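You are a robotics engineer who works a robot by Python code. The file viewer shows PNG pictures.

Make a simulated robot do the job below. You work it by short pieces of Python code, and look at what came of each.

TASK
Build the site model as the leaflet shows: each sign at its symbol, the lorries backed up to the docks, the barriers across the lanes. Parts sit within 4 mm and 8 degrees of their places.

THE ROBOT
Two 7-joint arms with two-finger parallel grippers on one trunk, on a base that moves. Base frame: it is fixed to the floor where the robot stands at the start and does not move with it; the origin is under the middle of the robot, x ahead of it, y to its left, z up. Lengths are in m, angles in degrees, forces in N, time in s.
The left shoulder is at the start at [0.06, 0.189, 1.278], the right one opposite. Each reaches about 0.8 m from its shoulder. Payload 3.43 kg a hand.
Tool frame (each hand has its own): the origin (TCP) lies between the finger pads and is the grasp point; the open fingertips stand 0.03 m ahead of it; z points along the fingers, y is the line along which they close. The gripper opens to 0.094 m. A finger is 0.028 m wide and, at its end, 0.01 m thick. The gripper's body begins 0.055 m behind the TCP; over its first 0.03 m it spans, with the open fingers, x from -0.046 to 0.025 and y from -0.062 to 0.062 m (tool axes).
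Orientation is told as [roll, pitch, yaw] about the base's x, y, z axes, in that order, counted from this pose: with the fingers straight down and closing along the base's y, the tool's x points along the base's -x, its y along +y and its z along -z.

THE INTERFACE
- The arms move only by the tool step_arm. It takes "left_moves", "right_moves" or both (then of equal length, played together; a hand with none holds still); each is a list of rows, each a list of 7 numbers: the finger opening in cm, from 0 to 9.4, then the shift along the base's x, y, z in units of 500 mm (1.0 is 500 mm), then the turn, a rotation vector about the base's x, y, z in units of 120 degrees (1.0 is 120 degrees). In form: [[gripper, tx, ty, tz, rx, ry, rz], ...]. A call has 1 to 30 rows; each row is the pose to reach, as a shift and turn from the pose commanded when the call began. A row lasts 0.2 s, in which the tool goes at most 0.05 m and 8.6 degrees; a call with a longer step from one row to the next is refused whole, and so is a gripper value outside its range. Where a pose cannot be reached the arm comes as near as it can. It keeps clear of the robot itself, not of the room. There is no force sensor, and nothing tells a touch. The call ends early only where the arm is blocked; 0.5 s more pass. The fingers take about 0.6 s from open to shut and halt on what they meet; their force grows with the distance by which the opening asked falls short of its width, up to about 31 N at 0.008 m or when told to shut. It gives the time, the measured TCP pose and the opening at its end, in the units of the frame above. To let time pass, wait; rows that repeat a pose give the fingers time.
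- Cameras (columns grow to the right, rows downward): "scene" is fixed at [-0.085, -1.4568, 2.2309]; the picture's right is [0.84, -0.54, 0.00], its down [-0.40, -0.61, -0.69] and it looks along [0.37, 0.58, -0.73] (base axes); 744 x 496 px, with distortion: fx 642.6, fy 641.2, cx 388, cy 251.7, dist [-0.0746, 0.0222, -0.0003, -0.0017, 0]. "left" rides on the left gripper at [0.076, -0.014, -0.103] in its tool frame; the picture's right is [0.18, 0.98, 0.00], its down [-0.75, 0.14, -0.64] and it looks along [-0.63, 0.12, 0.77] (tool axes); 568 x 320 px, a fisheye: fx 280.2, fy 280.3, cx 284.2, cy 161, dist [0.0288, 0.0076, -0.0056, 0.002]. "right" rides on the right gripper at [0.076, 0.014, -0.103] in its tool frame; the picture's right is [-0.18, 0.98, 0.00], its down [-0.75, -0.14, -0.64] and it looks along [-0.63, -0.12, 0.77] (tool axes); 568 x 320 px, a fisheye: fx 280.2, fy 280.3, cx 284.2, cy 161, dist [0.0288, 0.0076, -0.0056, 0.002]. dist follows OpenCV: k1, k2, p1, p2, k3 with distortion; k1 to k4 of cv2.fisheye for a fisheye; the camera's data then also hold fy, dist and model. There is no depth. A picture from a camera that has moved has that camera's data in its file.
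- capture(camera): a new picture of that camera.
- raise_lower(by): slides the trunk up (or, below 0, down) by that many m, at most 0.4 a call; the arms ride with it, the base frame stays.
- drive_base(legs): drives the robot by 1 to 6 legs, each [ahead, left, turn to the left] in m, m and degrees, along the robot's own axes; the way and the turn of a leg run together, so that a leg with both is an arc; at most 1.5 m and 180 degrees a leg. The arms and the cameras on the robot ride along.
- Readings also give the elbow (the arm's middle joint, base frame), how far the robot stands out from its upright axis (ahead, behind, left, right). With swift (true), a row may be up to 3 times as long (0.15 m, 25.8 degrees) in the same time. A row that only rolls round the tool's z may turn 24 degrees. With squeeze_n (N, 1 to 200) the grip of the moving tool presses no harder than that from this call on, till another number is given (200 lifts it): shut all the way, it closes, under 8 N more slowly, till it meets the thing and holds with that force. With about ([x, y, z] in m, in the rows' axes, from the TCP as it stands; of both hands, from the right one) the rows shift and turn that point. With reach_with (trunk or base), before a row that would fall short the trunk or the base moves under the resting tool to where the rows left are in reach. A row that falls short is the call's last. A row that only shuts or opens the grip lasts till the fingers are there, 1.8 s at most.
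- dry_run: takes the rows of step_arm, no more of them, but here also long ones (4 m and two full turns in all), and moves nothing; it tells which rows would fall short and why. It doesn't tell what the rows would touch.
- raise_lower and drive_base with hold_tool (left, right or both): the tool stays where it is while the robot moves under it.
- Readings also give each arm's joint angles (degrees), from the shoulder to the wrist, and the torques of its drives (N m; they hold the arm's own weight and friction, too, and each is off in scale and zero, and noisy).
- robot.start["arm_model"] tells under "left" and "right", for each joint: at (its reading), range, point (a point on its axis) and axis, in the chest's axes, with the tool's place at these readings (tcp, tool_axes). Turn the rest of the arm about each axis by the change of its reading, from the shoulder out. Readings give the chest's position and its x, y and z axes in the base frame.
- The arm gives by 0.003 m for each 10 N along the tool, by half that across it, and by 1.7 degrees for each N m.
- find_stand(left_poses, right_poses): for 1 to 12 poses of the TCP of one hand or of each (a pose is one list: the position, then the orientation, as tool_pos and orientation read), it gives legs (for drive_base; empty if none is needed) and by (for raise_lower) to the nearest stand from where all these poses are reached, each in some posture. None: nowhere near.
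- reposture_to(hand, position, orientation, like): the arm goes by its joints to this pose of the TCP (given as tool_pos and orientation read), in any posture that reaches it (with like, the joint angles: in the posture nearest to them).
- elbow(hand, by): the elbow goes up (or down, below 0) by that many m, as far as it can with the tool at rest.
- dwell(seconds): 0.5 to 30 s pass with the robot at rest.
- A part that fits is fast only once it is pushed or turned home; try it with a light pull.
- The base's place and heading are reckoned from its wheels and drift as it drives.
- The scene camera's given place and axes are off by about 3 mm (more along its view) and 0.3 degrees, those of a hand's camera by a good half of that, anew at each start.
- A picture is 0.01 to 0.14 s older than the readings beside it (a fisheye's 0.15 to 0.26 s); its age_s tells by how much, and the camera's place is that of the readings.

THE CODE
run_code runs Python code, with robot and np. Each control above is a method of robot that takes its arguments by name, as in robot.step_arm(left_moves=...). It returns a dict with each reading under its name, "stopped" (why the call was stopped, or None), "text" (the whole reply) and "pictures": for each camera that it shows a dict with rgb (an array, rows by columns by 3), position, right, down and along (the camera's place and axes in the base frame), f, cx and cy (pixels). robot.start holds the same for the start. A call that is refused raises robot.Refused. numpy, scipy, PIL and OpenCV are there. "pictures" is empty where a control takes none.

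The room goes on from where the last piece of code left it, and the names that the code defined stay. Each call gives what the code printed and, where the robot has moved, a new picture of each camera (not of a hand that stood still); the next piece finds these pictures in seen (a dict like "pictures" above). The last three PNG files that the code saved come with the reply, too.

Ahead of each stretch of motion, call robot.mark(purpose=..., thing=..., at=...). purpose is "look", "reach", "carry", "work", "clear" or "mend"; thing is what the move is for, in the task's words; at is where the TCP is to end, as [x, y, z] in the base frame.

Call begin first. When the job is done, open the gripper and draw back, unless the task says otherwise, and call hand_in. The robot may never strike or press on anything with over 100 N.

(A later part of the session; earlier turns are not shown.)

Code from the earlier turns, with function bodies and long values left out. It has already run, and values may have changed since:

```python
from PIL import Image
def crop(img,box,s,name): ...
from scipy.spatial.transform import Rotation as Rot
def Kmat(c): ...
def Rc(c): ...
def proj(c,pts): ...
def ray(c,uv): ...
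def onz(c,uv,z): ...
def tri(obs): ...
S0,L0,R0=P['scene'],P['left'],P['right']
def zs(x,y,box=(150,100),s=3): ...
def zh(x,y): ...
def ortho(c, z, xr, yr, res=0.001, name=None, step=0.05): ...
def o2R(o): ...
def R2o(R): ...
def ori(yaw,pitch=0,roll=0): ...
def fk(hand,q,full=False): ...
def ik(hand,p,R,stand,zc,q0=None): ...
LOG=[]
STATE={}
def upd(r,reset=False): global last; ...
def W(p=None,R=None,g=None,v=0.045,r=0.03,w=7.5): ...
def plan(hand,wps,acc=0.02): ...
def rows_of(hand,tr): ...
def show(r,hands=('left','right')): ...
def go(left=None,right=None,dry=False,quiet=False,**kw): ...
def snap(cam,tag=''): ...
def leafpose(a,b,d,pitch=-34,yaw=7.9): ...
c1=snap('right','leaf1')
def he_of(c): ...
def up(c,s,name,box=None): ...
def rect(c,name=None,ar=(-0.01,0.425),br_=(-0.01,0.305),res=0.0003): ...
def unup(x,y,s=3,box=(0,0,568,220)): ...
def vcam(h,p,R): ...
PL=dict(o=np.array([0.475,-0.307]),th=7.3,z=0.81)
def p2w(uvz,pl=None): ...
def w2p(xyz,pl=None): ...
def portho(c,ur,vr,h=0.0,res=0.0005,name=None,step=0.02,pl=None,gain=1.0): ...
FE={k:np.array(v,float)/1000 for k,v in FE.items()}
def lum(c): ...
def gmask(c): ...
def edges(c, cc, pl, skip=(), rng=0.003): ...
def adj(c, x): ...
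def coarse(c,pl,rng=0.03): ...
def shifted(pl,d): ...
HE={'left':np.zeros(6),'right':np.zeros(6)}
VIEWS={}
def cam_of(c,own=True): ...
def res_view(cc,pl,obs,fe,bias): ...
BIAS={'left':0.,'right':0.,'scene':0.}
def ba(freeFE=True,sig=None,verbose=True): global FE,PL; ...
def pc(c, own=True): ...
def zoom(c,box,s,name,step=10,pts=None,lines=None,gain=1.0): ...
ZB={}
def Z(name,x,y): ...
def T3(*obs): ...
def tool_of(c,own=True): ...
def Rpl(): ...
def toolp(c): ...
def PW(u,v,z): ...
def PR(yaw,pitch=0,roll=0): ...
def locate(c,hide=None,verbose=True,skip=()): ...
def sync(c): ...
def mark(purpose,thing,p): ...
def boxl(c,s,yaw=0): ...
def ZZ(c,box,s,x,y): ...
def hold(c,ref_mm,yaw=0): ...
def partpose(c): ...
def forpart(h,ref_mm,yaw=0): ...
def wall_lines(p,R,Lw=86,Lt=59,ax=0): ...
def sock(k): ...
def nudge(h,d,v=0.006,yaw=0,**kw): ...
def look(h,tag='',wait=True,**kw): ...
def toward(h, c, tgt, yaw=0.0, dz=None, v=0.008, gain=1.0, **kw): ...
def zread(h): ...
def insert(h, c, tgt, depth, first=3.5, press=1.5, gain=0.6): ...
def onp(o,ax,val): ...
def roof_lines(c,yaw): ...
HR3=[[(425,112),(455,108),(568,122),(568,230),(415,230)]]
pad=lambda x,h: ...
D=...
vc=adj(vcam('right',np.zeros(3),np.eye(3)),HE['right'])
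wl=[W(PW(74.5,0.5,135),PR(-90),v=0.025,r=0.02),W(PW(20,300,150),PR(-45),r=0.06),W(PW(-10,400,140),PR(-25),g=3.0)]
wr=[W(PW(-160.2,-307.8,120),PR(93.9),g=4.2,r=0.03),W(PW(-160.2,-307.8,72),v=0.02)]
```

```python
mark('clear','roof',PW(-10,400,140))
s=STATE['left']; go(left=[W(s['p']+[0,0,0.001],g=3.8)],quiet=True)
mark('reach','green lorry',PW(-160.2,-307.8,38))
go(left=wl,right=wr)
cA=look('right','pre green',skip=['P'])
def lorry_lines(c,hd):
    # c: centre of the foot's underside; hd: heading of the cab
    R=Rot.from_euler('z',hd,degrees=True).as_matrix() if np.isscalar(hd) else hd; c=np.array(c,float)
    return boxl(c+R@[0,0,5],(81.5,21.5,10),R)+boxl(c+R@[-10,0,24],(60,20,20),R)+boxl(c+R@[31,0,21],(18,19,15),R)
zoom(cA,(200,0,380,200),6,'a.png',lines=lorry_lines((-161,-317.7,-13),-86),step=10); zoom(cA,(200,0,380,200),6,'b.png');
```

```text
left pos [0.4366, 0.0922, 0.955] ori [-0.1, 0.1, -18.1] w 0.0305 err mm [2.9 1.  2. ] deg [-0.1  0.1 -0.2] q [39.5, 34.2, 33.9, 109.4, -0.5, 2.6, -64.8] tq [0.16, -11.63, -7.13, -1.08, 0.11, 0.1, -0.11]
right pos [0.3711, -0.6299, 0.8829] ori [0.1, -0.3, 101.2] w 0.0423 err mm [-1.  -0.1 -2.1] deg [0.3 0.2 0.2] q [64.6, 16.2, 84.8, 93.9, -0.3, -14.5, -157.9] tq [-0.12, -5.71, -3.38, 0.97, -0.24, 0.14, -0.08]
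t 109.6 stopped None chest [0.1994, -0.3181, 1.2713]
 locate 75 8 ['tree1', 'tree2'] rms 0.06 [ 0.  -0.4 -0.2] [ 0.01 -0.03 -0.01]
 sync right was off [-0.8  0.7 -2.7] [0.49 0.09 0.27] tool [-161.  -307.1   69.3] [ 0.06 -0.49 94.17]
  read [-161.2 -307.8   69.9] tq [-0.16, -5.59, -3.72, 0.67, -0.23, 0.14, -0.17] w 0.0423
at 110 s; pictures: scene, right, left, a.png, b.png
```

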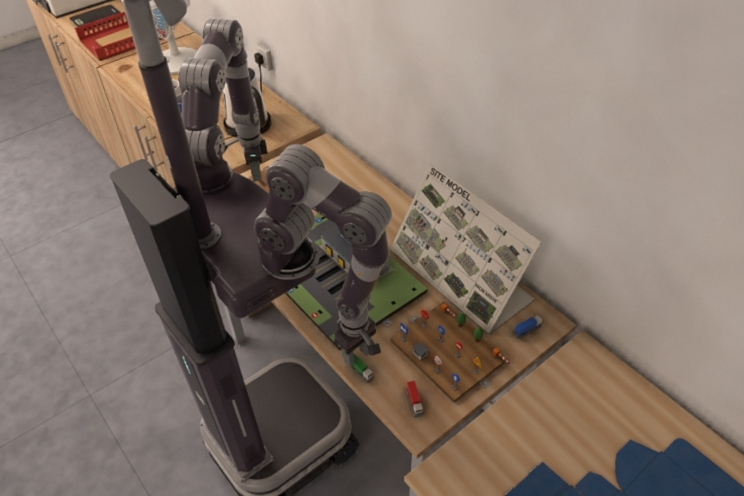

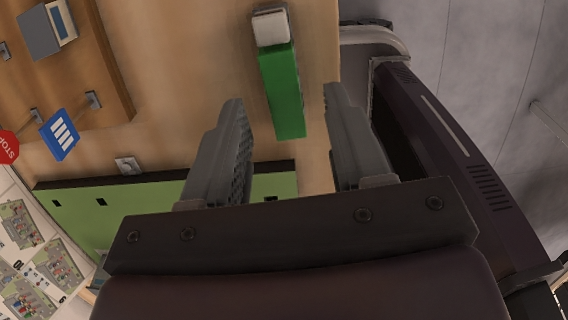

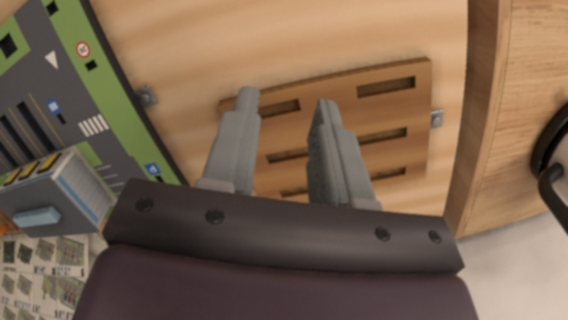

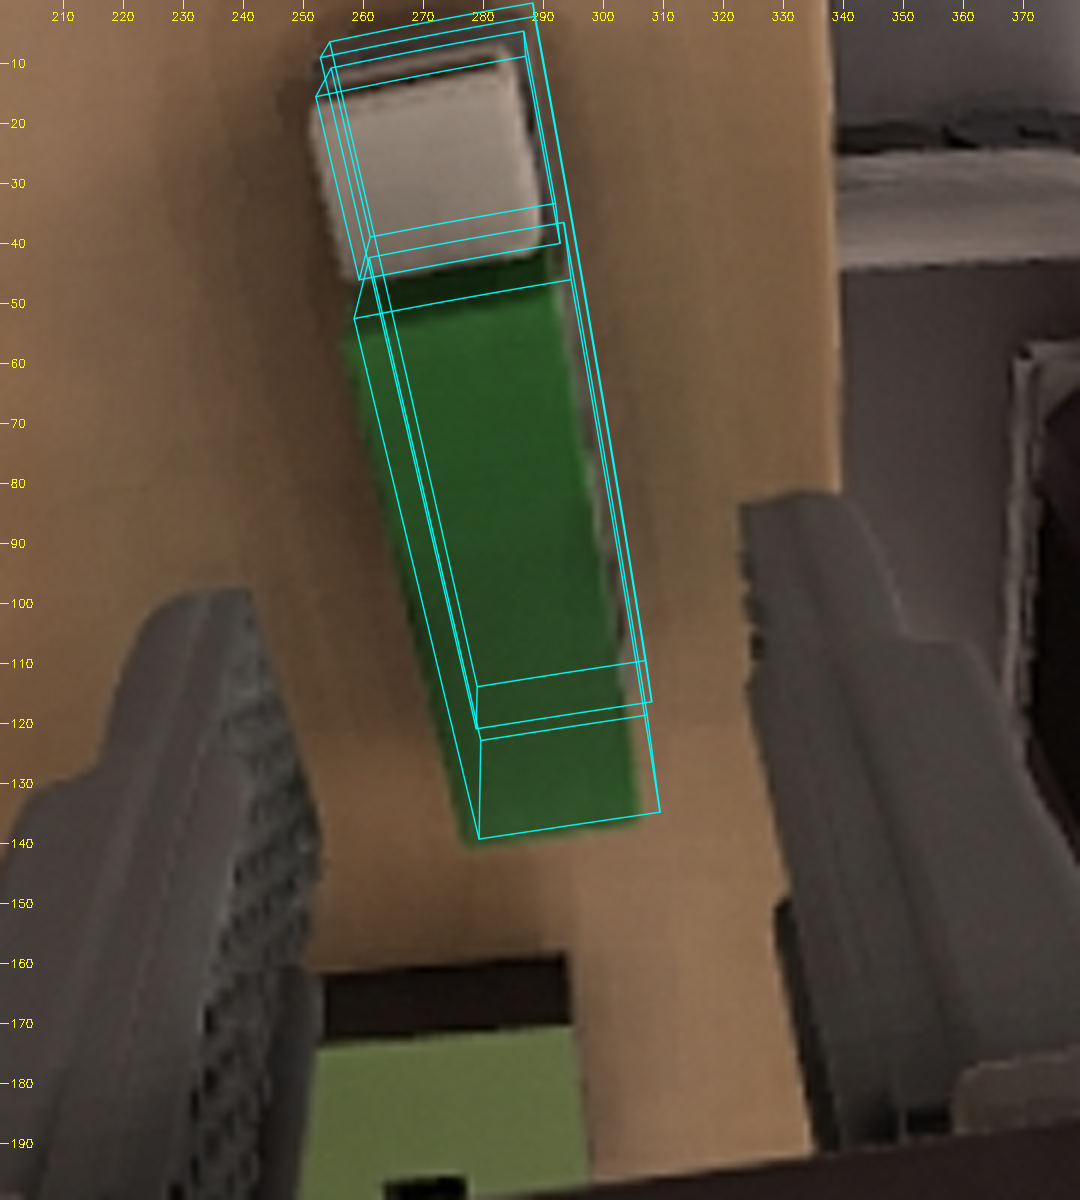

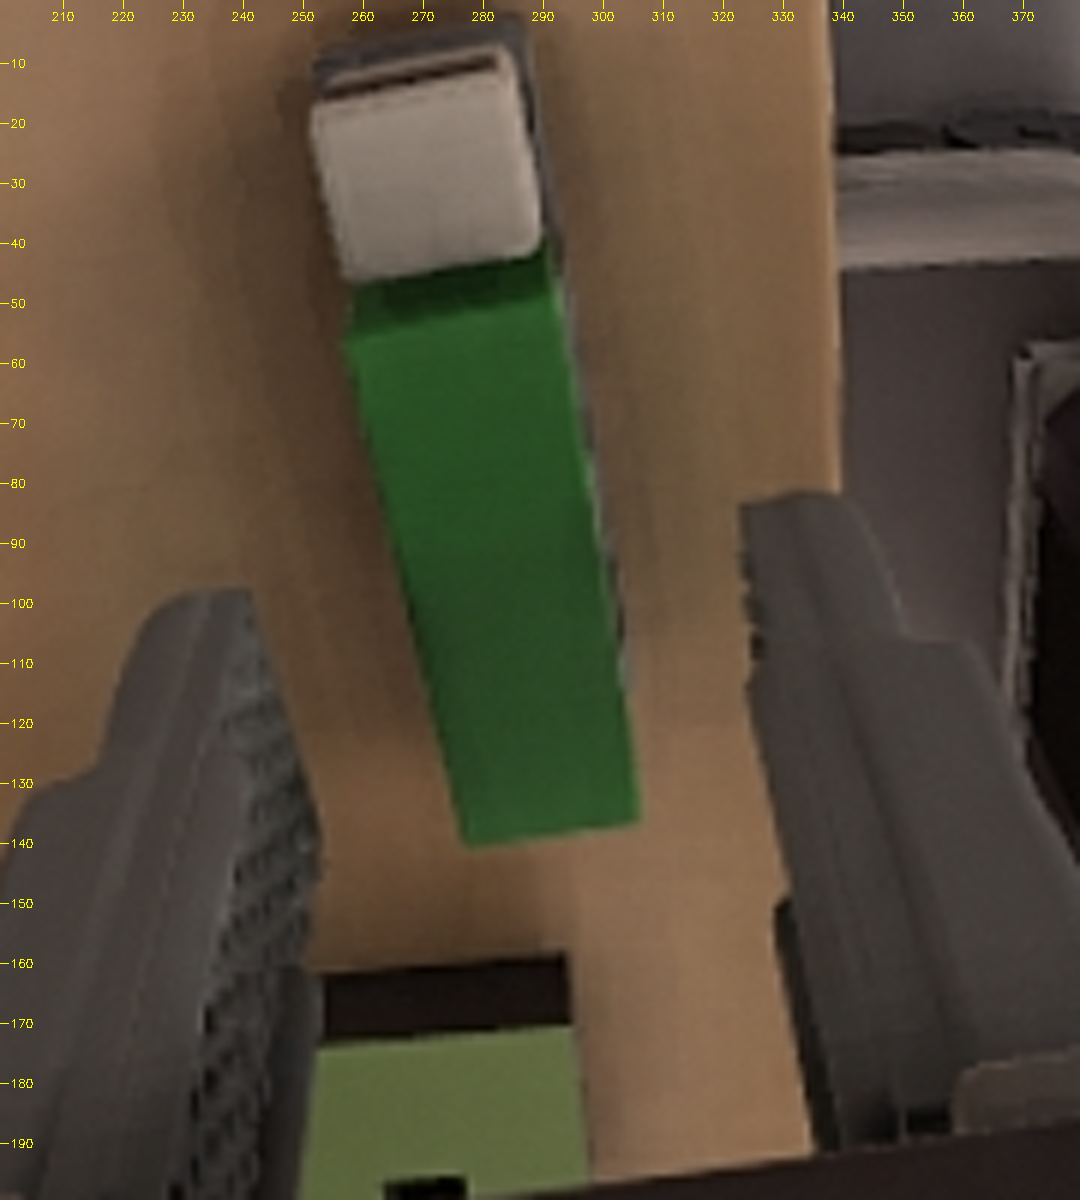

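```python
def boxfit(name,pts,z):
    q=np.array([onp(Z(name,*x),2,z) for x in pts])  # front-l, front-r, rear-l, rear-r
    d=(q[0]+q[1]-q[2]-q[3])/2; hd=np.degrees(np.arctan2(d[1],d[0]))
    print(' box centre',np.round(q.mean(0),1),'heading %.2f'%hd,'len %.1f'%np.linalg.norm(d),'w',np.round([np.linalg.norm(q[0]-q[1]),np.linalg.norm(q[2]-q[3])],1)); return q.mean(0),hd
bc,hd=boxfit('b.png',[(342,343),(552,293),(466,852),(641,824)],21)
print('foot front',onp(Z('b.png',312,63),2,-13),onp(Z('b.png',527,12),2,-13))
go(right=[W(PW(bc[0],bc[1],38.5),PR(hd+180),g=3.4,v=0.015)],quiet=True)
go(right=[W(g=0.0)],quiet=True)
cG=snap('right','grip green'); print(last['right_width'],toolp(cG)[0]*1000,R2o(toolp(cG)[1]),w2p(last['right_tool_pos'])*1000)
assert 0.016<last['right_width']<0.025
mark('carry','green lorry',PW(-16,61,41))
wp=[W(PW(bc[0],bc[1],92),v=0.02,r=0.025),W(PW(-70,-130,105),PR(45),r=0.08),W(PW(-24,61,95),PR(0),r=0.025),W(PW(-18,61,62),v=0.012)]
go(right=wp,dry=True); go(right=wp)
HL=[[(245,0),(305,0),(325,175),(265,175)]]
cH=look('right','hover green',hide=HL,skip=['bay1','tree1','tree2'])
cH2=look('left','hover green',wait=False,skip=['bay1','bay2','bay3','tree1','tree2','tri','stop'])
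zoom(cH,(220,0,350,130),9,'a.png',lines=sock('bay1'),gain=1.3); zoom(cH2,(0,60,110,200),8,'b.png',lines=sock('bay1'),gain=1.3);
```

```text
box centre [-160.  -306.1   21. ] heading -86.21 len 59.8 w [19.7 19.5]
foot front [-145.29 -355.54  -13.  ] [-168.23 -358.15  -13.  ]
0.0188 [-158.5352 -305.9477   40.1203] [-0.0969  0.3536 93.7436] [[-159.2848 -306.7451   39.7635]]
19 rows: right hand would fall short: row 6, 7, 8, 9, 10, 11, 12, 13, 14, 15, 16, 17, 18, 19 (row 6: the arm would meet the robot's body; short by 0.011 m and 3.0 degrees; another posture of the arm reaches the last pose; with reach_with the robot looks for a place from which the rows are in reach)
right pos [0.4, -0.5525, 0.9112] ori [0.2, 0.6, 81.1] w 0.0188 err mm [ -67.7 -306.3   36.2] deg [-0.3  0.6 74. ] q [32.3, 9.7, 83.6, 105.8, 1.5, -19.0, -107.4] tq [-0.13, -4.43, -3.21, 0.92, -0.25, 0.18, -0.11]
t 115.0 stopped None chest [0.2007, -0.3193, 1.2697]
 sync right was off [-104.3 -295.2   34.7] [-0.08  0.4  74.25] tool [-122.3 -234.2   96.7] [ 0.17  0.34 74.25]
  read [-123.  -234.7   98. ] tq [0.18, -4.67, -3.23, 1.09, -0.27, 0.13, -0.13] w 0.0188
 locate 78 12 ['barL', 'dock', 'gate', 'speed'] rms 0.17 [ 0.4 -0.2  1.3] [-0.04  0.03  0.05]
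 sync left was off [3.  1.6 1.7] [-0.03  0.02 -0.22] tool [ -7.  401.6 141.7] [ -0.03   0.01 -25.22]
  read [ -8.  401.7 142.2] tq [0.24, -11.68, -7.18, -1.37, 0.13, 0.0, -0.13] w 0.0305
at 115 s; pictures: scene, right, a.png, b.png
```

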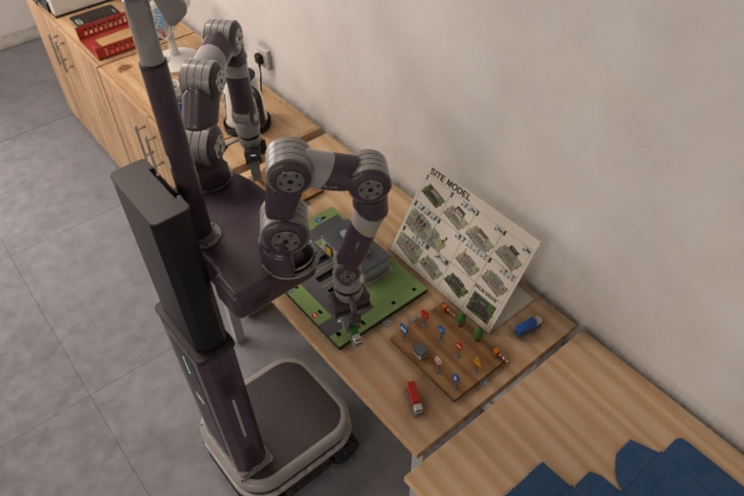

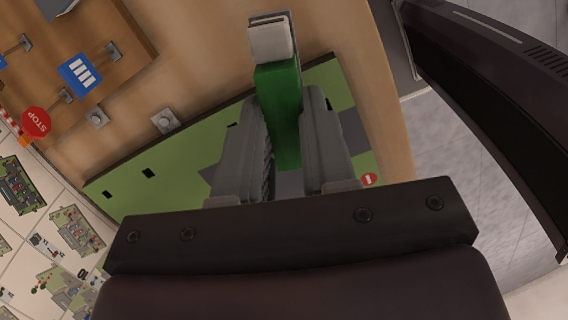

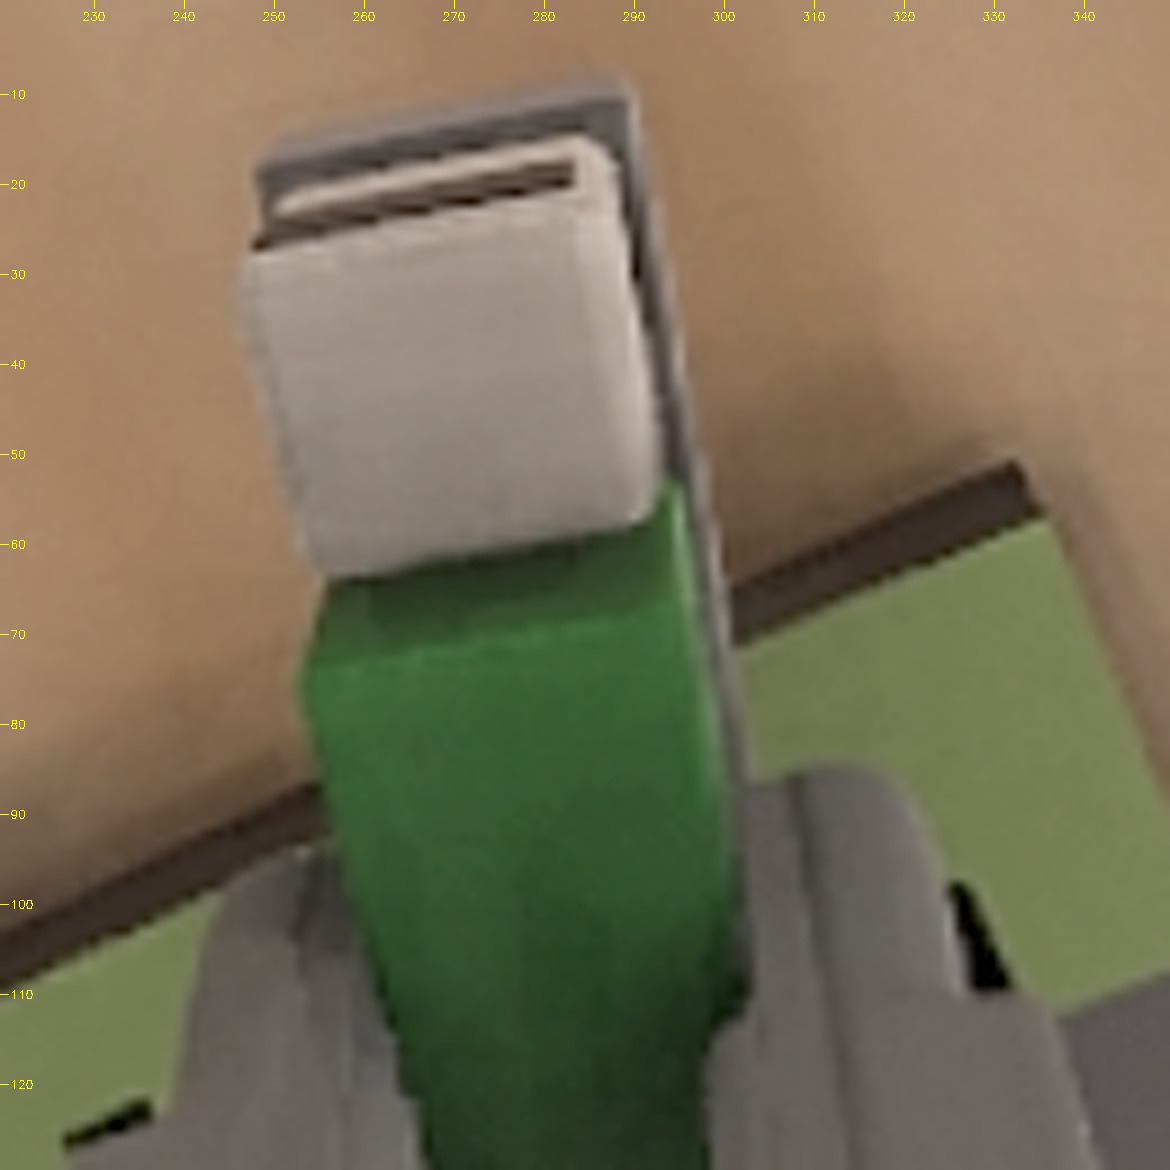

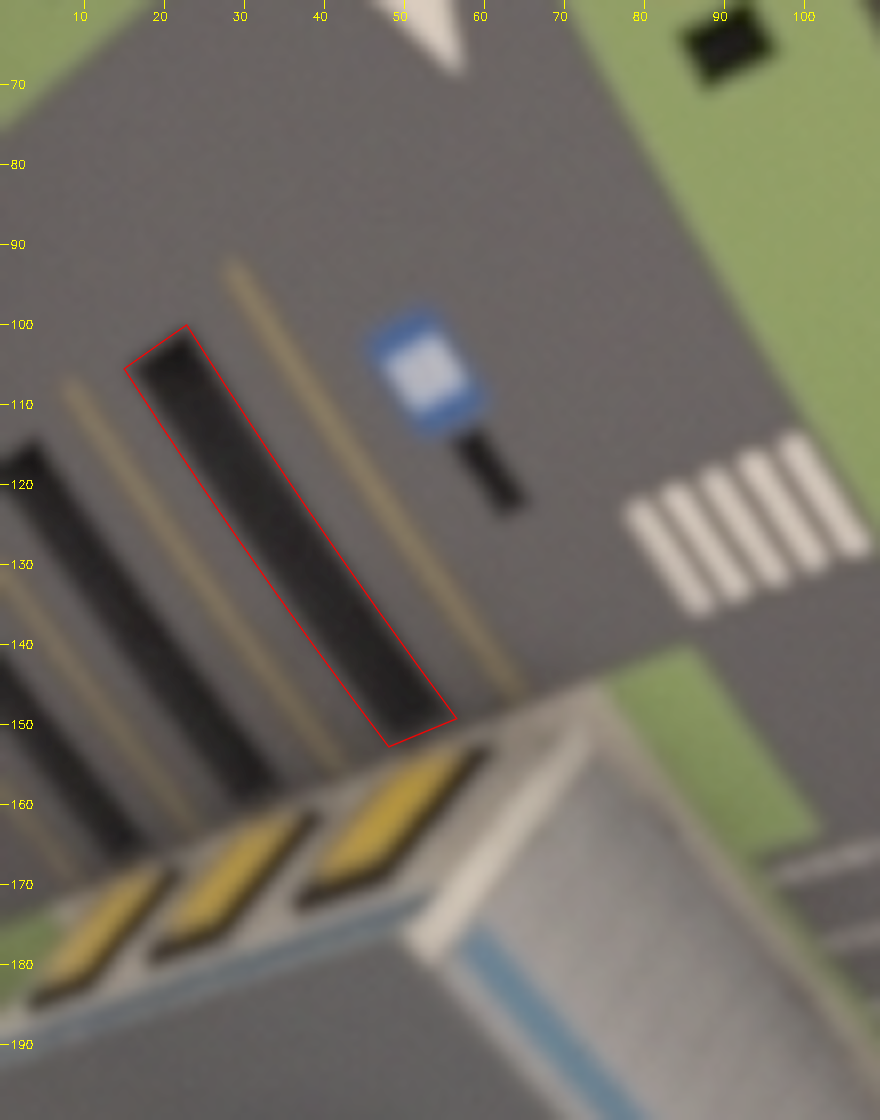

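```python
_go=go
def go(left=None,right=None,dry=False,quiet=False,check=True,**kw):
    if dry: return _go(left,right,dry=True)
    far=any(w['p'] is not None and np.linalg.norm(w['p']-STATE[h]['p'])>0.02 for h,ws in(('left',left),('right',right)) if ws for w in ws)
    if check and far:
        trs={h:plan(h,w) for h,w in(('left',left),('right',right)) if w}; n=max(len(t) for t in trs.values())
        for h in trs: trs[h]+=[trs[h][-1]]*(n-len(trs[h]))
        k=int(np.ceil(n/30)); idx=list(range(n-1,-1,-k))[::-1]
        t=robot.dry_run(**{h+'_moves':rows_of(h,[t[i] for i in idx]) for h,t in trs.items()})['text']
        if 'every row is in reach' not in t: raise RuntimeError(t)
    r=_go(left,right,quiet=quiet,**kw)
    for h,w in(('left',left),('right',right)):
        if w and np.linalg.norm(np.array(r[h+'_tool_pos'])-STATE[h]['p'])>0.018: print(r['text']); raise RuntimeError('fell short')
    return r
print(last['text'][:300])
mark('carry','green lorry',PW(-16,61,41))
go(right=[W(PW(-55,-170,103),PR(50),r=0.06),W(PW(-30,61,98),PR(0),r=0.025),W(PW(-24,61,72),v=0.012)])
cH=look('right','hover green',hide=HL,skip=['bay1','tree1','tree2'])
cH2=look('left','hover green',wait=False,skip=['bay1','bay2','bay3','tree1','tree2','tri','stop'])
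zoom(cH,(220,0,350,130),9,'a.png',lines=sock('bay1'),gain=1.3); zoom(cH2,(0,60,110,200),8,'b.png',lines=sock('bay1'),gain=1.3);
```

```text
t: 115.5
left_tool_pos: [0.4355, 0.0931, 0.9552]
left_orientation: [-0.1, 0.1, -18.1]
left_width: 0.0305
left_joint angles: [39.6, 34.0, 33.8, 109.5, -0.2, 2.8, -65.1]
left_joint torques: [0.24, -11.68, -7.18, -1.37, 0.13, 0.0, -0.13]
left_elbow: [0.4023, 0.0557, 1.4294]
right_tool_pos: [0.4, -0.552
Traceback (most recent call last):
  File "code76", line 18, in <module>
    go(right=[W(PW(-55,-170,103),PR(50),r=0.06),W(PW(-30,61,98),PR(0),r=0.025),W(PW(-24,61,72),v=0.012)])
    ~~^^^^^^^^^^^^^^^^^^^^^^^^^^^^^^^^^^^^^^^^^^^^^^^^^^^^^^^^^^^^^^^^^^^^^^^^^^^^^^^^^^^^^^^^^^^^^^^^^^^
  File "code76", line 11, in go
    if 'every row is in reach' not in t: raise RuntimeError(t)
                                         ^^^^^^^^^^^^^^^^^^^^^
RuntimeError: right hand would fall short: row 1, 2, 3, 4, 5, 6, 7, 8, 9, 10, 11, 12, 13, 14 (row 1: the arm would meet the robot's body; short by 0.011 m and 3.0 degrees; another posture of the arm reaches the last pose; with reach_with the robot looks for a place from which the rows are in reach)
at 115 s; pictures: scene
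```

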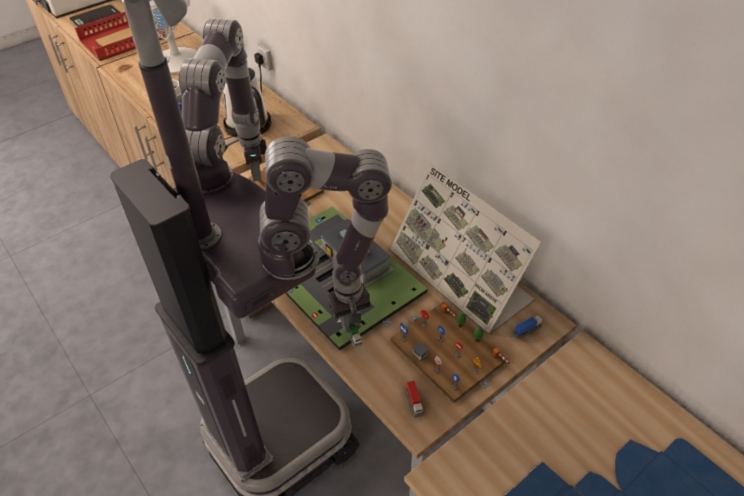

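```python
go(right=[W(PW(-55,-225,100),PR(72),r=0.04),W(PW(-30,61,98),PR(0),r=0.025),W(PW(-24,61,72),v=0.012)])
cH=look('right','hover green',hide=HL,skip=['bay1','tree1','tree2'])
cH2=look('left','hover green',wait=False,skip=['bay1','bay2','bay3','tree1','tree2','tri','stop'])
zoom(cH,(220,0,350,130),9,'a.png',lines=sock('bay1'),gain=1.3); zoom(cH2,(0,60,110,200),8,'b.png',lines=sock('bay1'),gain=1.3);
```

```text
right pos [0.4609, -0.248, 0.8849] ori [0.0, 0.4, 7.0] w 0.019 err mm [-0.8 -1.  -0.1] deg [-0.   0.4 -0.1] q [-47.3, 43.4, 43.3, 93.0, 22.9, 0.5, 25.0] tq [0.01, -10.0, -5.51, -0.29, -0.25, 0.21, -0.11]
t 119.0 stopped None chest [0.2007, -0.3166, 1.2706]
 locate 79 35 ['bay2', 'bay3', 'dock', 'noentry', 'speed', 'stop', 'tri'] rms 0.20 [-0.8 -0.2  1.9] [0.07 0.01 0.  ]
 sync right was off [-1.4  0.1 -0.2] [-0.06  0.28 -0.07] tool [-25.4  61.1  71.8] [-0.06  0.28 -0.07]
  read [-24.7  59.9  71.9] tq [0.2, -10.95, -5.31, -0.4, -0.27, 0.17, -0.1] w 0.019
 locate 80 12 ['barL', 'dock', 'gate', 'speed'] rms 0.17 [-0.8 -0.3  0.9] [-0.02 -0.02  0.05]
 sync left was off [ 0.1  1.1 -0.6] [-0.09 -0.    0.03] tool [ -6.9 402.8 141.1] [ -0.12  -0.03 -25.19]
  read [ -7.  402.4 140.9] tq [-0.24, -11.38, -6.82, -0.99, 0.08, -0.02, -0.09] w 0.0305
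at 120 s; pictures: scene, right, a.png, b.png
```

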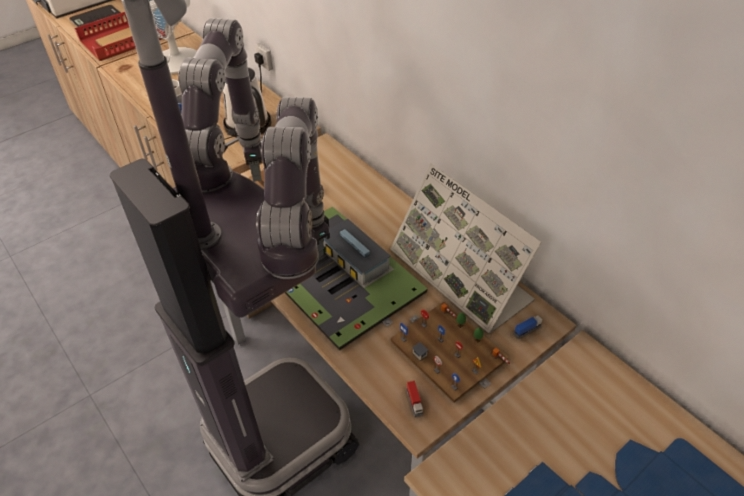

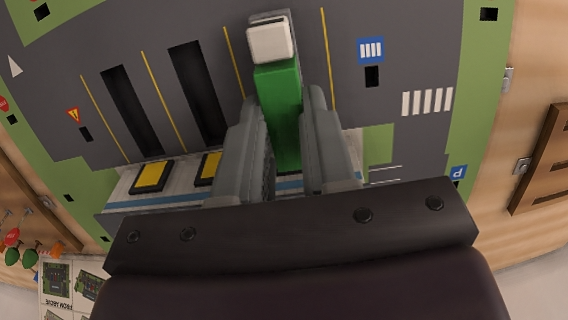

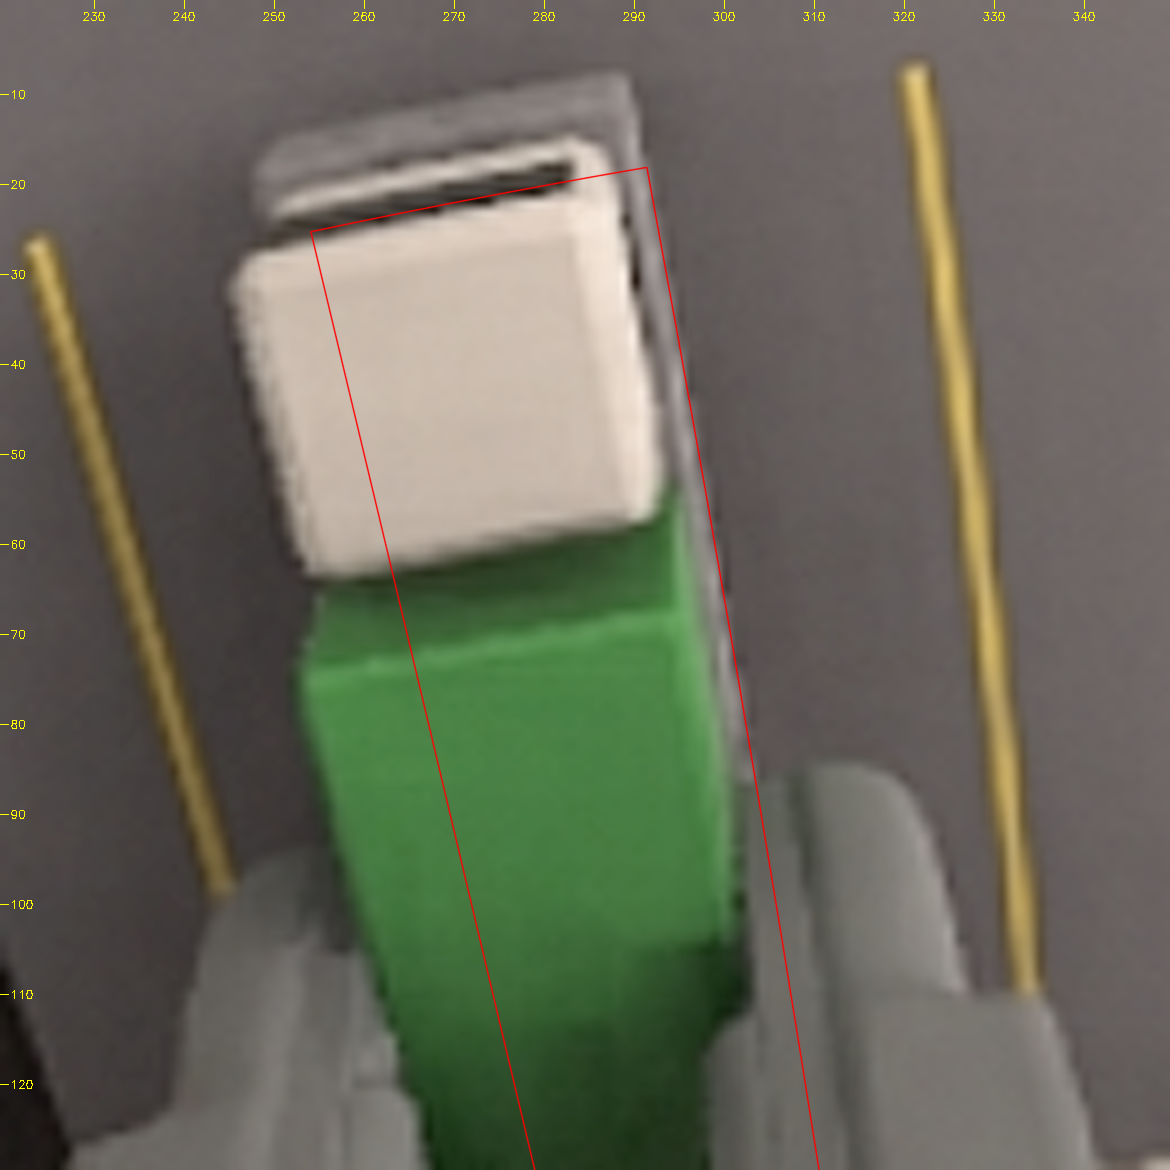

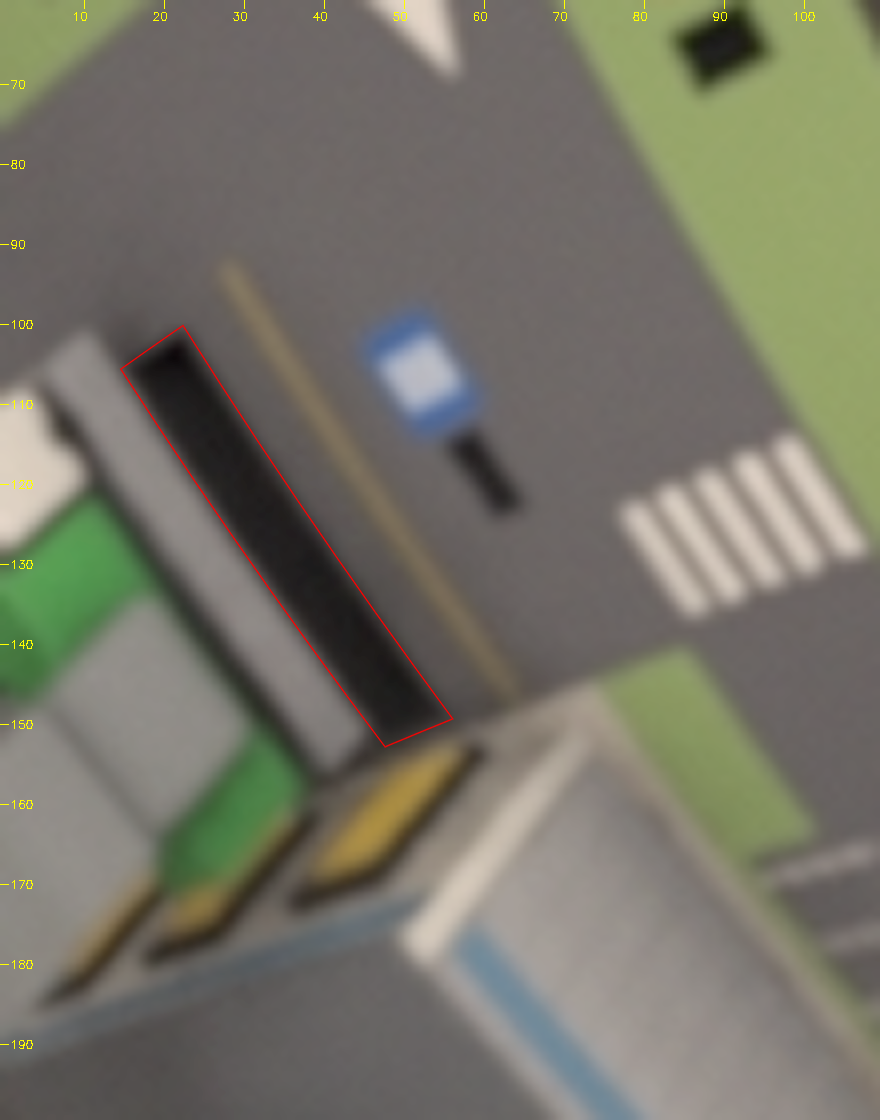

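```python
def refit(ids):
    global VIEWS
    allv=VIEWS; VIEWS={i:allv[i] for i in ids if i in allv and len(allv[i]['obs'])}
    try: ba(True)
    finally: VIEWS=allv
HE_old={k:v.copy() for k,v in HE.items()}
SIG=np.array([0.001]*3+[np.radians(0.1)]*3)
refit([0,1,2,3,4,6,9,13,29,30,38,39,41,44,45,49,55,57,64,68,72,75,79,80])
for k,v in FE.items(): print(k,np.round(v*1000,1))
e=res_view(cam_of(cH),PL,VIEWS[79]['obs'],FE,BIAS['right'])
print([(o[0],o[1],o[2],round(x,2)) for o,x in zip(VIEWS[79]['obs'],e)])
sync(cH)
print('foot bottom front'); T3(Z('a.png',628,72),Z('b.png',88,329)); print('foot top front'); T3(Z('a.png',631,97),Z('b.png',47,370))
```

```text
0 scene start 115 rms px 0.18 own [ 0.7 -2.5  2. ] [0.26 0.16 0.12]
1 right start 31 rms px 0.09 own [-0.1  0.   0.3] [-0.06  0.01  0.  ]
2 left start 87 rms px 0.23 own [ 0.1 -0.1 -0.3] [ 0.03 -0.05 -0.01]
3 left A 45 rms px 0.07 own [ 1.2  0.3 -0.6] [-0.    0.04 -0.01]
4 right A 78 rms px 0.10 own [ 1.3  0.1 -0.9] [-0.04  0.06  0.02]
6 left rack 12 rms px 0.11 own [ 0.1 -0.6 -0.4] [ 0.04 -0.    0.02]
9 right park 80 rms px 0.08 own [ 0.3 -0.1  0.2] [ 0.08  0.04 -0.01]
13 right hover shortR 68 rms px 0.07 own [0.3 0.9 0.9] [-0.07 -0.04 -0.01]
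29 left rest 53 rms px 0.11 own [-0.5 -0.4  1.8] [ 0.03  0.01 -0.02]
30 right rest 64 rms px 0.07 own [-0.4  0.2 -0.9] [-0.01 -0.02 -0.  ]
38 left hover shortL 27 rms px 0.06 own [ 0.   0.1 -0.9] [ 0.    0.02 -0.05]
39 right hover shortL 48 rms px 0.05 own [-0.6 -0.8 -0.1] [ 0.04 -0.02  0.01]
41 left seat shortL 29 rms px 0.05 own [-0.6 -0.8 -0.1] [ 0.01 -0.05  0.06]
44 left hover back 45 rms px 0.13 own [-0.6  0.2  0.6] [-0.   -0.03 -0.02]
45 right hover back 44 rms px 0.06 own [ 0.1 -0.6 -0.6] [ 0.03 -0.01 -0.  ]
49 left seat back 41 rms px 0.10 own [ 0.2 -0.2  0.8] [-0.    0.04 -0.01]
55 left hover dock 21 rms px 0.06 own [-0.6  0.5  0.2] [ 0.    0.02 -0.05]
57 left near dock 23 rms px 0.08 own [-0.3  0.6 -0.2] [ 0.    0.01 -0.  ]
64 left seat dock 23 rms px 0.06 own [ 0.5  0.6 -0.7] [-0.05 -0.01 -0.  ]
68 left hover roof 25 rms px 0.07 own [ 0.7  0.1 -0.9] [-0.03  0.01  0.02]
72 left seat roof 26 rms px 0.07 own [-0.1 -0.1 -0.1] [-0.   -0.    0.04]
75 right pre green 8 rms px 0.06 own [-0.4  0.4 -0.3] [-0.02 -0.03 -0.02]
79 right hover green 35 rms px 0.19 own [-0.3 -0.2  1.7] [0.03 0.02 0.  ]
80 left hover green 12 rms px 0.10 own [-0.1 -0.2  0.3] [-0.01 -0.    0.03]
{0: {'o': array([ 0.4865, -0.3001]), 'th': np.float64(6.896932780553639), 'z': np.float64(0.8136666644568646)}, 1: {'o': array([ 0.4933, -0.3032]), 'th': np.float64(7.132428681152954), 'z': np.float64(0.8136666644568646)}} {'left': np.float64(-0.4887788164791356), 'right': np.float64(-0.13691397612260717), 'scene': np.float64(-0.2608389702821895)}
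left [ 0.3 -0.3 -1.8] [0.1  0.03 0.01]
right [ 0.  -0.3  1.2] [-0.06  0.07 -0.02]
slotB [120.8   1.   13.4 160.4]
slotF [ 27.1   1.   13.1 160.5]
slotL [73.8 97.9 60.5 13.3]
slotR [ 73.8 -96.   60.4  13.5]
bay1 [-26.2  61.   82.9  22.9]
bay2 [-26.    1.   83.1  22.9]
bay3 [-26.  -59.1  83.   22.9]
P [103.9 206.2  15.4   9.3]
dock [-21.7 119.2  16.6   9.6]
tri [ -21.1 -117.1   15.8    9.6]
speed [-61.3 208.2   9.5  15.7]
stop [ -61.1 -206.     9.6   15.6]
arrow [-129.2   20.9    9.3   15.4]
noentry [-129.2  -99.     9.4   15.5]
barR [-136.3 -193.1   12.6   15. ]
barL [-136.2  195.7   12.5   15.3]
gate [-136.2  101.2   24.7   30.9]
tree1 [ 126.8 -206.1   11.5   11.6]
tree2 [  48.8 -206.    11.7   11.6]
[('bay2', 0, -1, np.float64(0.13)), ('bay2', 1, -1, np.float64(-0.13)), ('bay2', 1, -1, np.float64(-0.07)), ('bay2', 1, -1, np.float64(-0.07)), ('bay2', 1, -1, np.float64(-0.06)), ('bay2', 1, 1, np.float64(-0.06)), ('bay2', 1, 1, np.float64(-0.01)), ('bay3', 0, -1, np.float64(0.01)), ('bay3', 1, -1, np.float64(-0.05)), ('bay3', 1, -1, np.float64(-0.07)), ('bay3', 1, -1, np.float64(0.01)), ('bay3', 1, -1, np.float64(0.02)), ('bay3', 1, 1, np.float64(-0.07)), ('bay3', 1, 1, np.float64(-0.14)), ('bay3', 1, 1, np.float64(-0.16)), ('bay3', 1, 1, np.float64(-0.11)), ('dock', 0, -1, np.float64(-1.12)), ('dock', 0, 1, np.float64(-0.12)), ('dock', 1, -1, np.float64(-0.08)), ('dock', 1, 1, np.float64(-0.01)), ('tri', 0, -1, np.float64(0.04)), ('tri', 0, 1, np.float64(0.03)), ('tri', 1, -1, np.float64(0.13)), ('tri', 1, 1, np.float64(0.01)), ('speed', 0, -1, np.float64(0.06)), ('speed', 0, 1, np.float64(0.05)), ('speed', 1, -1, np.float64(0.04)), ('speed', 1, 1, np.float64(0.07)), ('stop', 0, -1, np.float64(0.07)), ('stop', 0, 1, np.float64(-0.01)), ('stop', 1, -1, np.float64(0.04)), ('stop',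 1, 1, np.float64(-0.0)), ('noentry', 0, 1, np.float64(0.32)), ('noentry', 1, -1, np.float64(0.05)), ('noentry', 1, 1, np.float64(0.11))]
 sync right was off [0.  0.6 0.2] [-0.   -0.04  0.01] tool [-25.7  60.4  71.4] [-0.06  0.23 -0.1 ]
foot bottom front
[-76.9  72.6  16.5] [(-0.0, -0.1), (0.0, 0.0)]
foot top front
[-76.5  72.6  27.1] [(0.1, 1.0), (-0.2, -0.4)]
at 120 s; pictures: none, as the robot has not moved
```

```python
FE['dock']=np.array([-21.1,119.2,15.6,9.6])/1000
locate(cH,hide=HL,skip=['bay1','tree1','tree2']); sync(cH)
zoom(cH,(238,0,310,100),14,'a.png',gain=1.3)
Image.fromarray(np.hstack([zoom(LOG[77],(238,0,310,100),12,'l1.png',gain=1.3),zoom(LOG[76],(238,0,310,100),12,'l2.png',gain=1.5)])).save('c.png')
print('rear bottom',onp(Z('b.png',365,735),1,72.5),'front bottom',onp(Z('b.png',88,329),1,72.5))
```

```text
locate 79 35 ['bay2', 'bay3', 'dock', 'noentry', 'speed', 'stop', 'tri'] rms 0.11 [-0.3 -0.1  1.7] [0.04 0.02 0.01]
 sync right was off [ 0.1 -0.  -0. ] [ 0.01  0.01 -0.  ] tool [-25.6  60.3  71.4] [-0.06  0.24 -0.1 ]
rear bottom [ 5.17 72.5  17.13] front bottom [-76.96  72.5   16.38]
at 120 s; pictures: l1.png, l2.png, c.png
```

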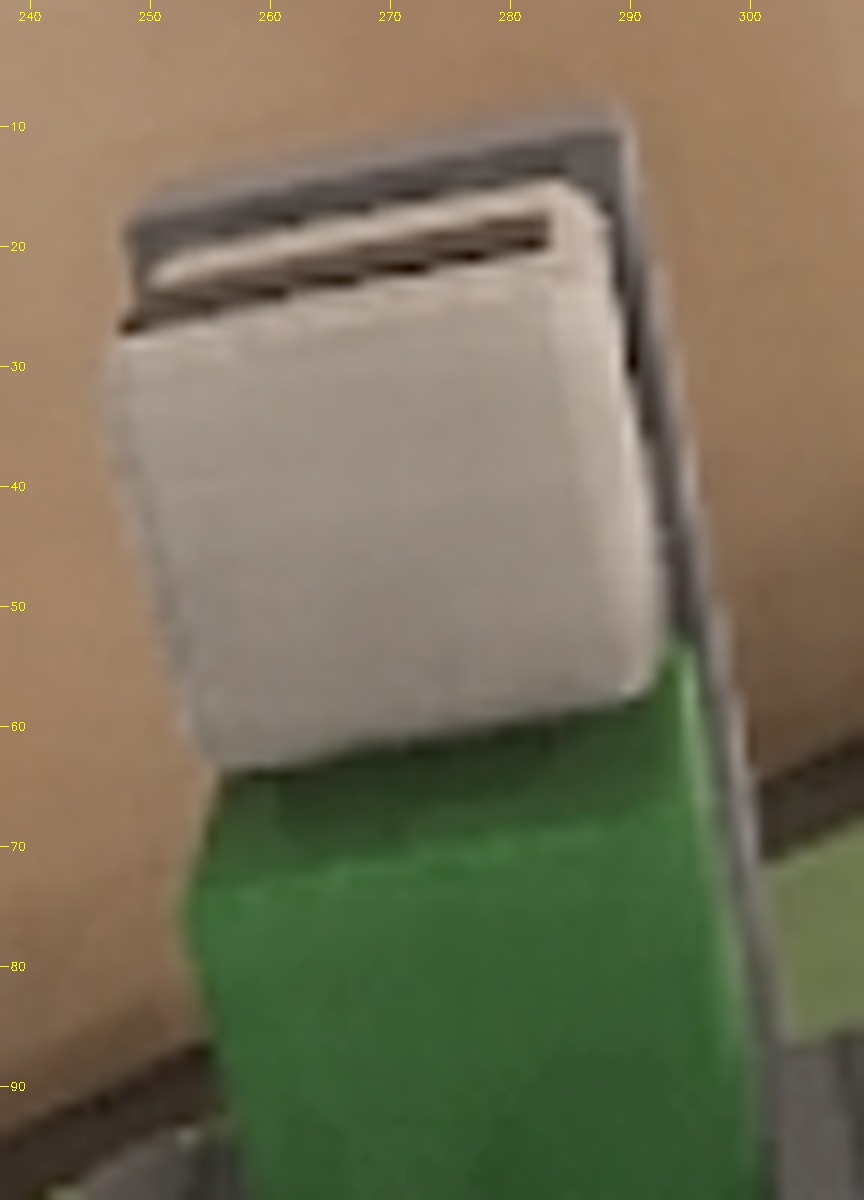

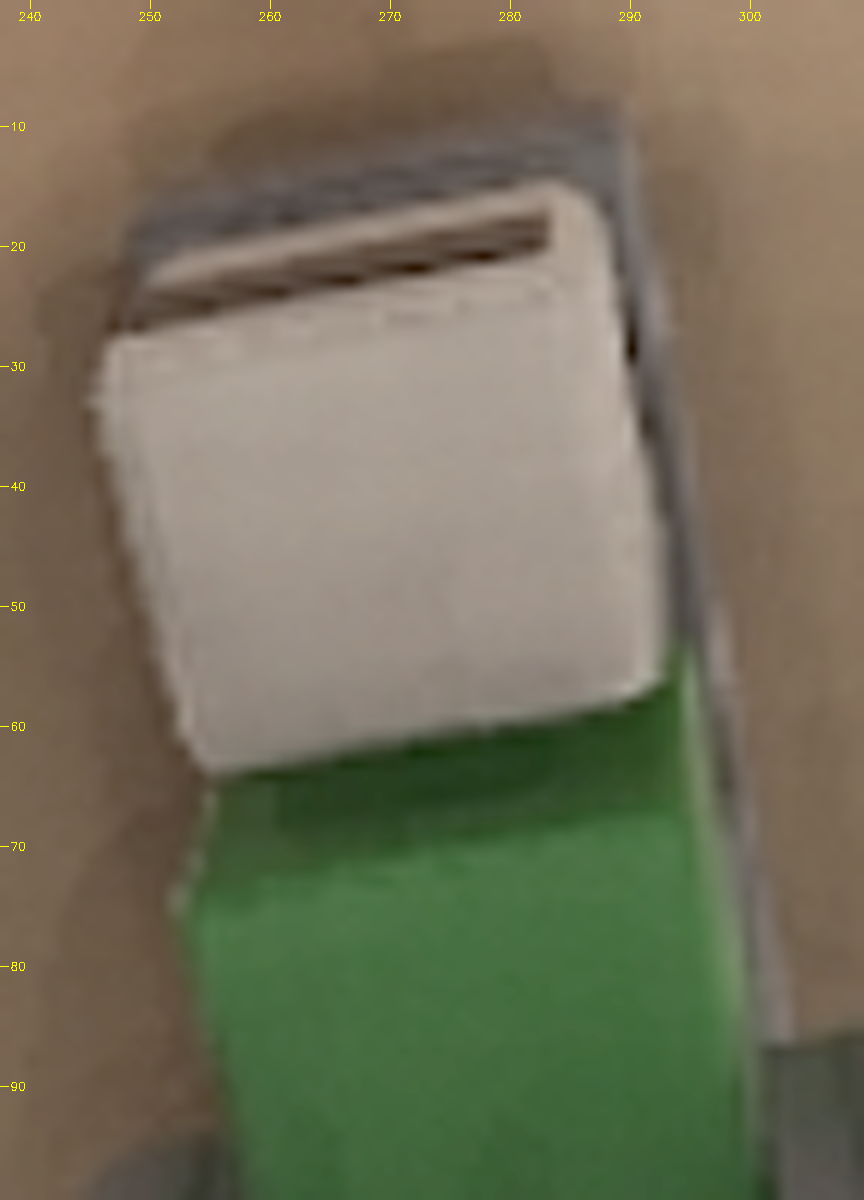

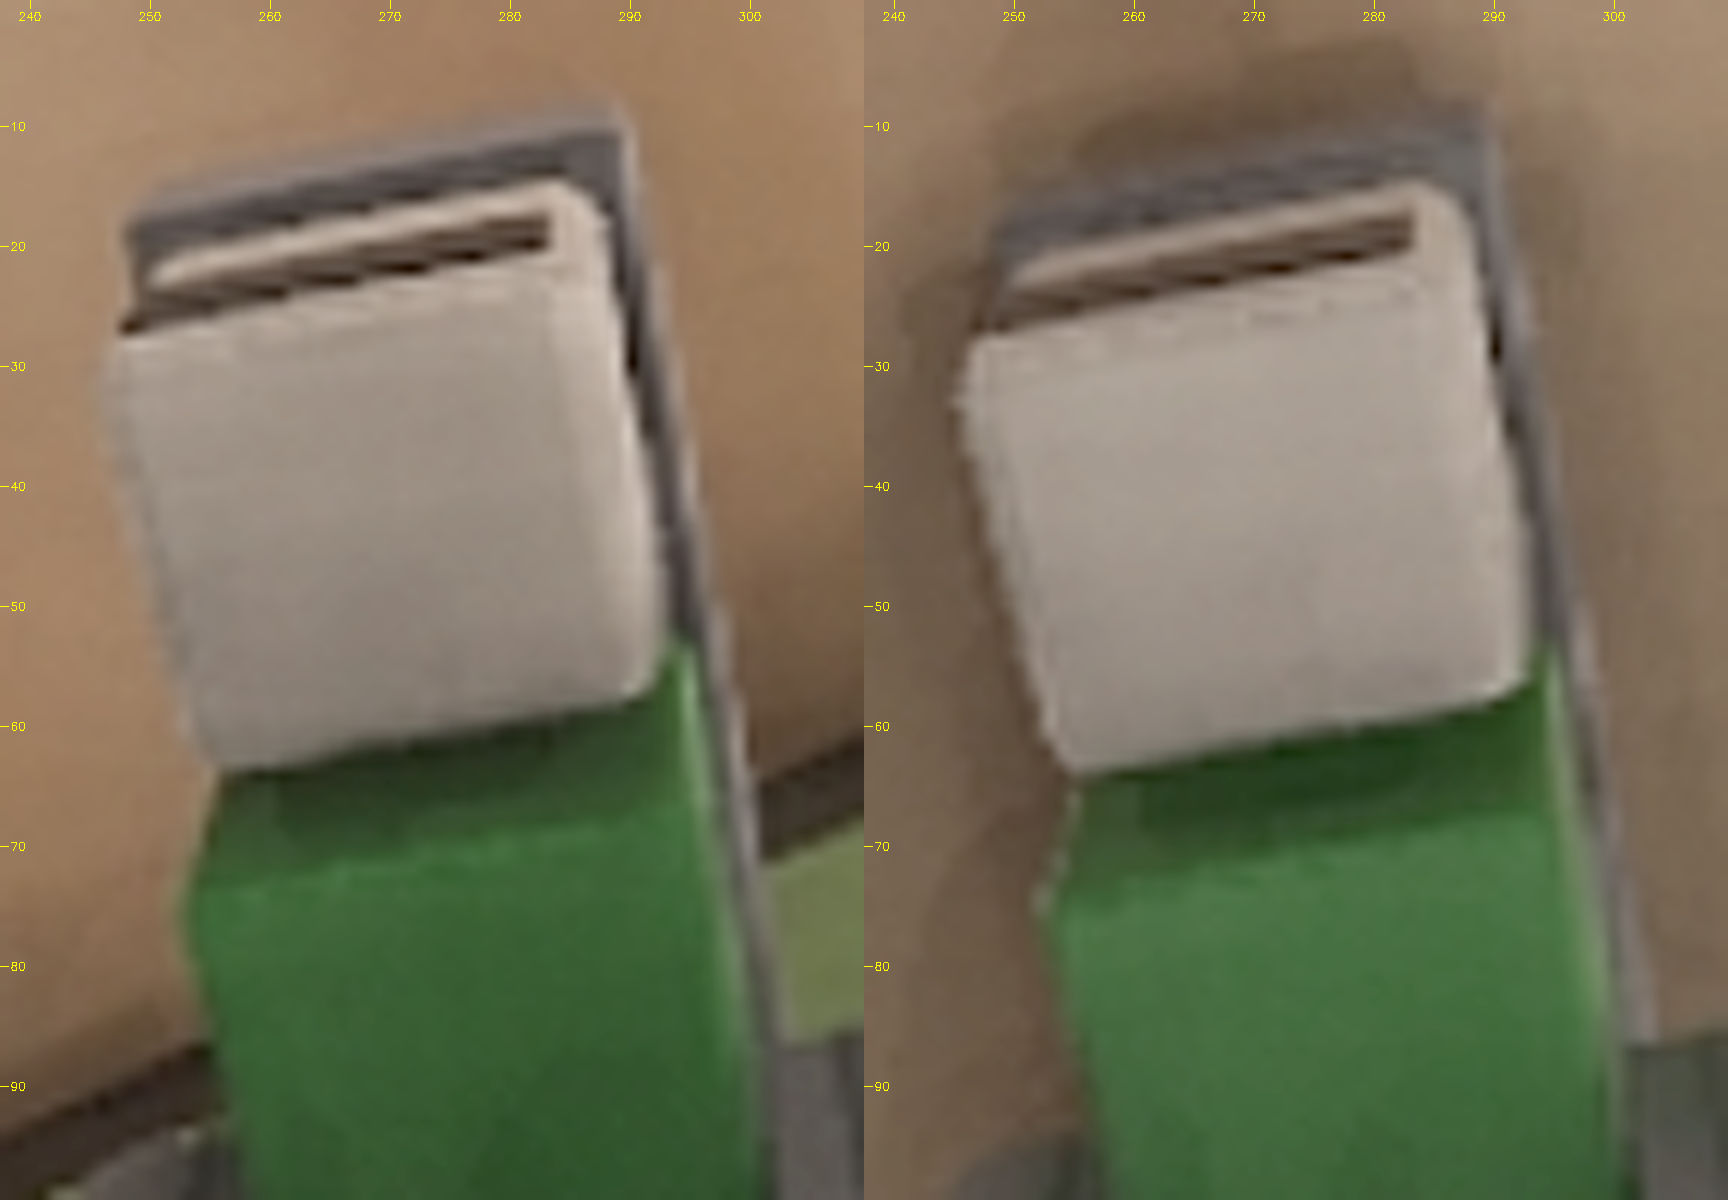

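```python
def ZI(c,name,x,y):
    _,box,s=ZB[name]; return (pc(c),(box[0]+(x+0.5)/s-0.5,box[1]+(y+0.5)/s-0.5))
print('top front',onp(ZI(cH,'l1.png',121,222),2,26.6),onp(ZI(cH,'l1.png',622,128),2,26.6))
print('bottom front',onp(ZI(cH,'l1.png',152,186),2,16.6),onp(ZI(cH,'l1.png',627,94),2,16.6),'side',onp(ZI(cH,'l1.png',795,1035),2,16.6))
print('box top front',onp(ZI(cH,'l1.png',178,895),2,50.6),onp(ZI(cH,'l1.png',697,803),2,50.6),'box sides',onp(ZI(cH,'l1.png',236,1190),2,50.6),onp(ZI(cH,'l1.png',755,1190),2,50.6))
```

```text
top front [-77.17  50.96  26.6 ] [-76.95  72.52  26.6 ]
bottom front [-76.91  51.13  16.6 ] [-76.86  72.89  16.6 ] side [-28.71  72.91  16.6 ]
box top front [-54.74  50.64  50.6 ] [-54.67  71.05  50.6 ] box sides [-41.64  49.84  50.6 ] [-37.69  70.6   50.6 ]
at 120 s; pictures: none, as the robot has not moved
```

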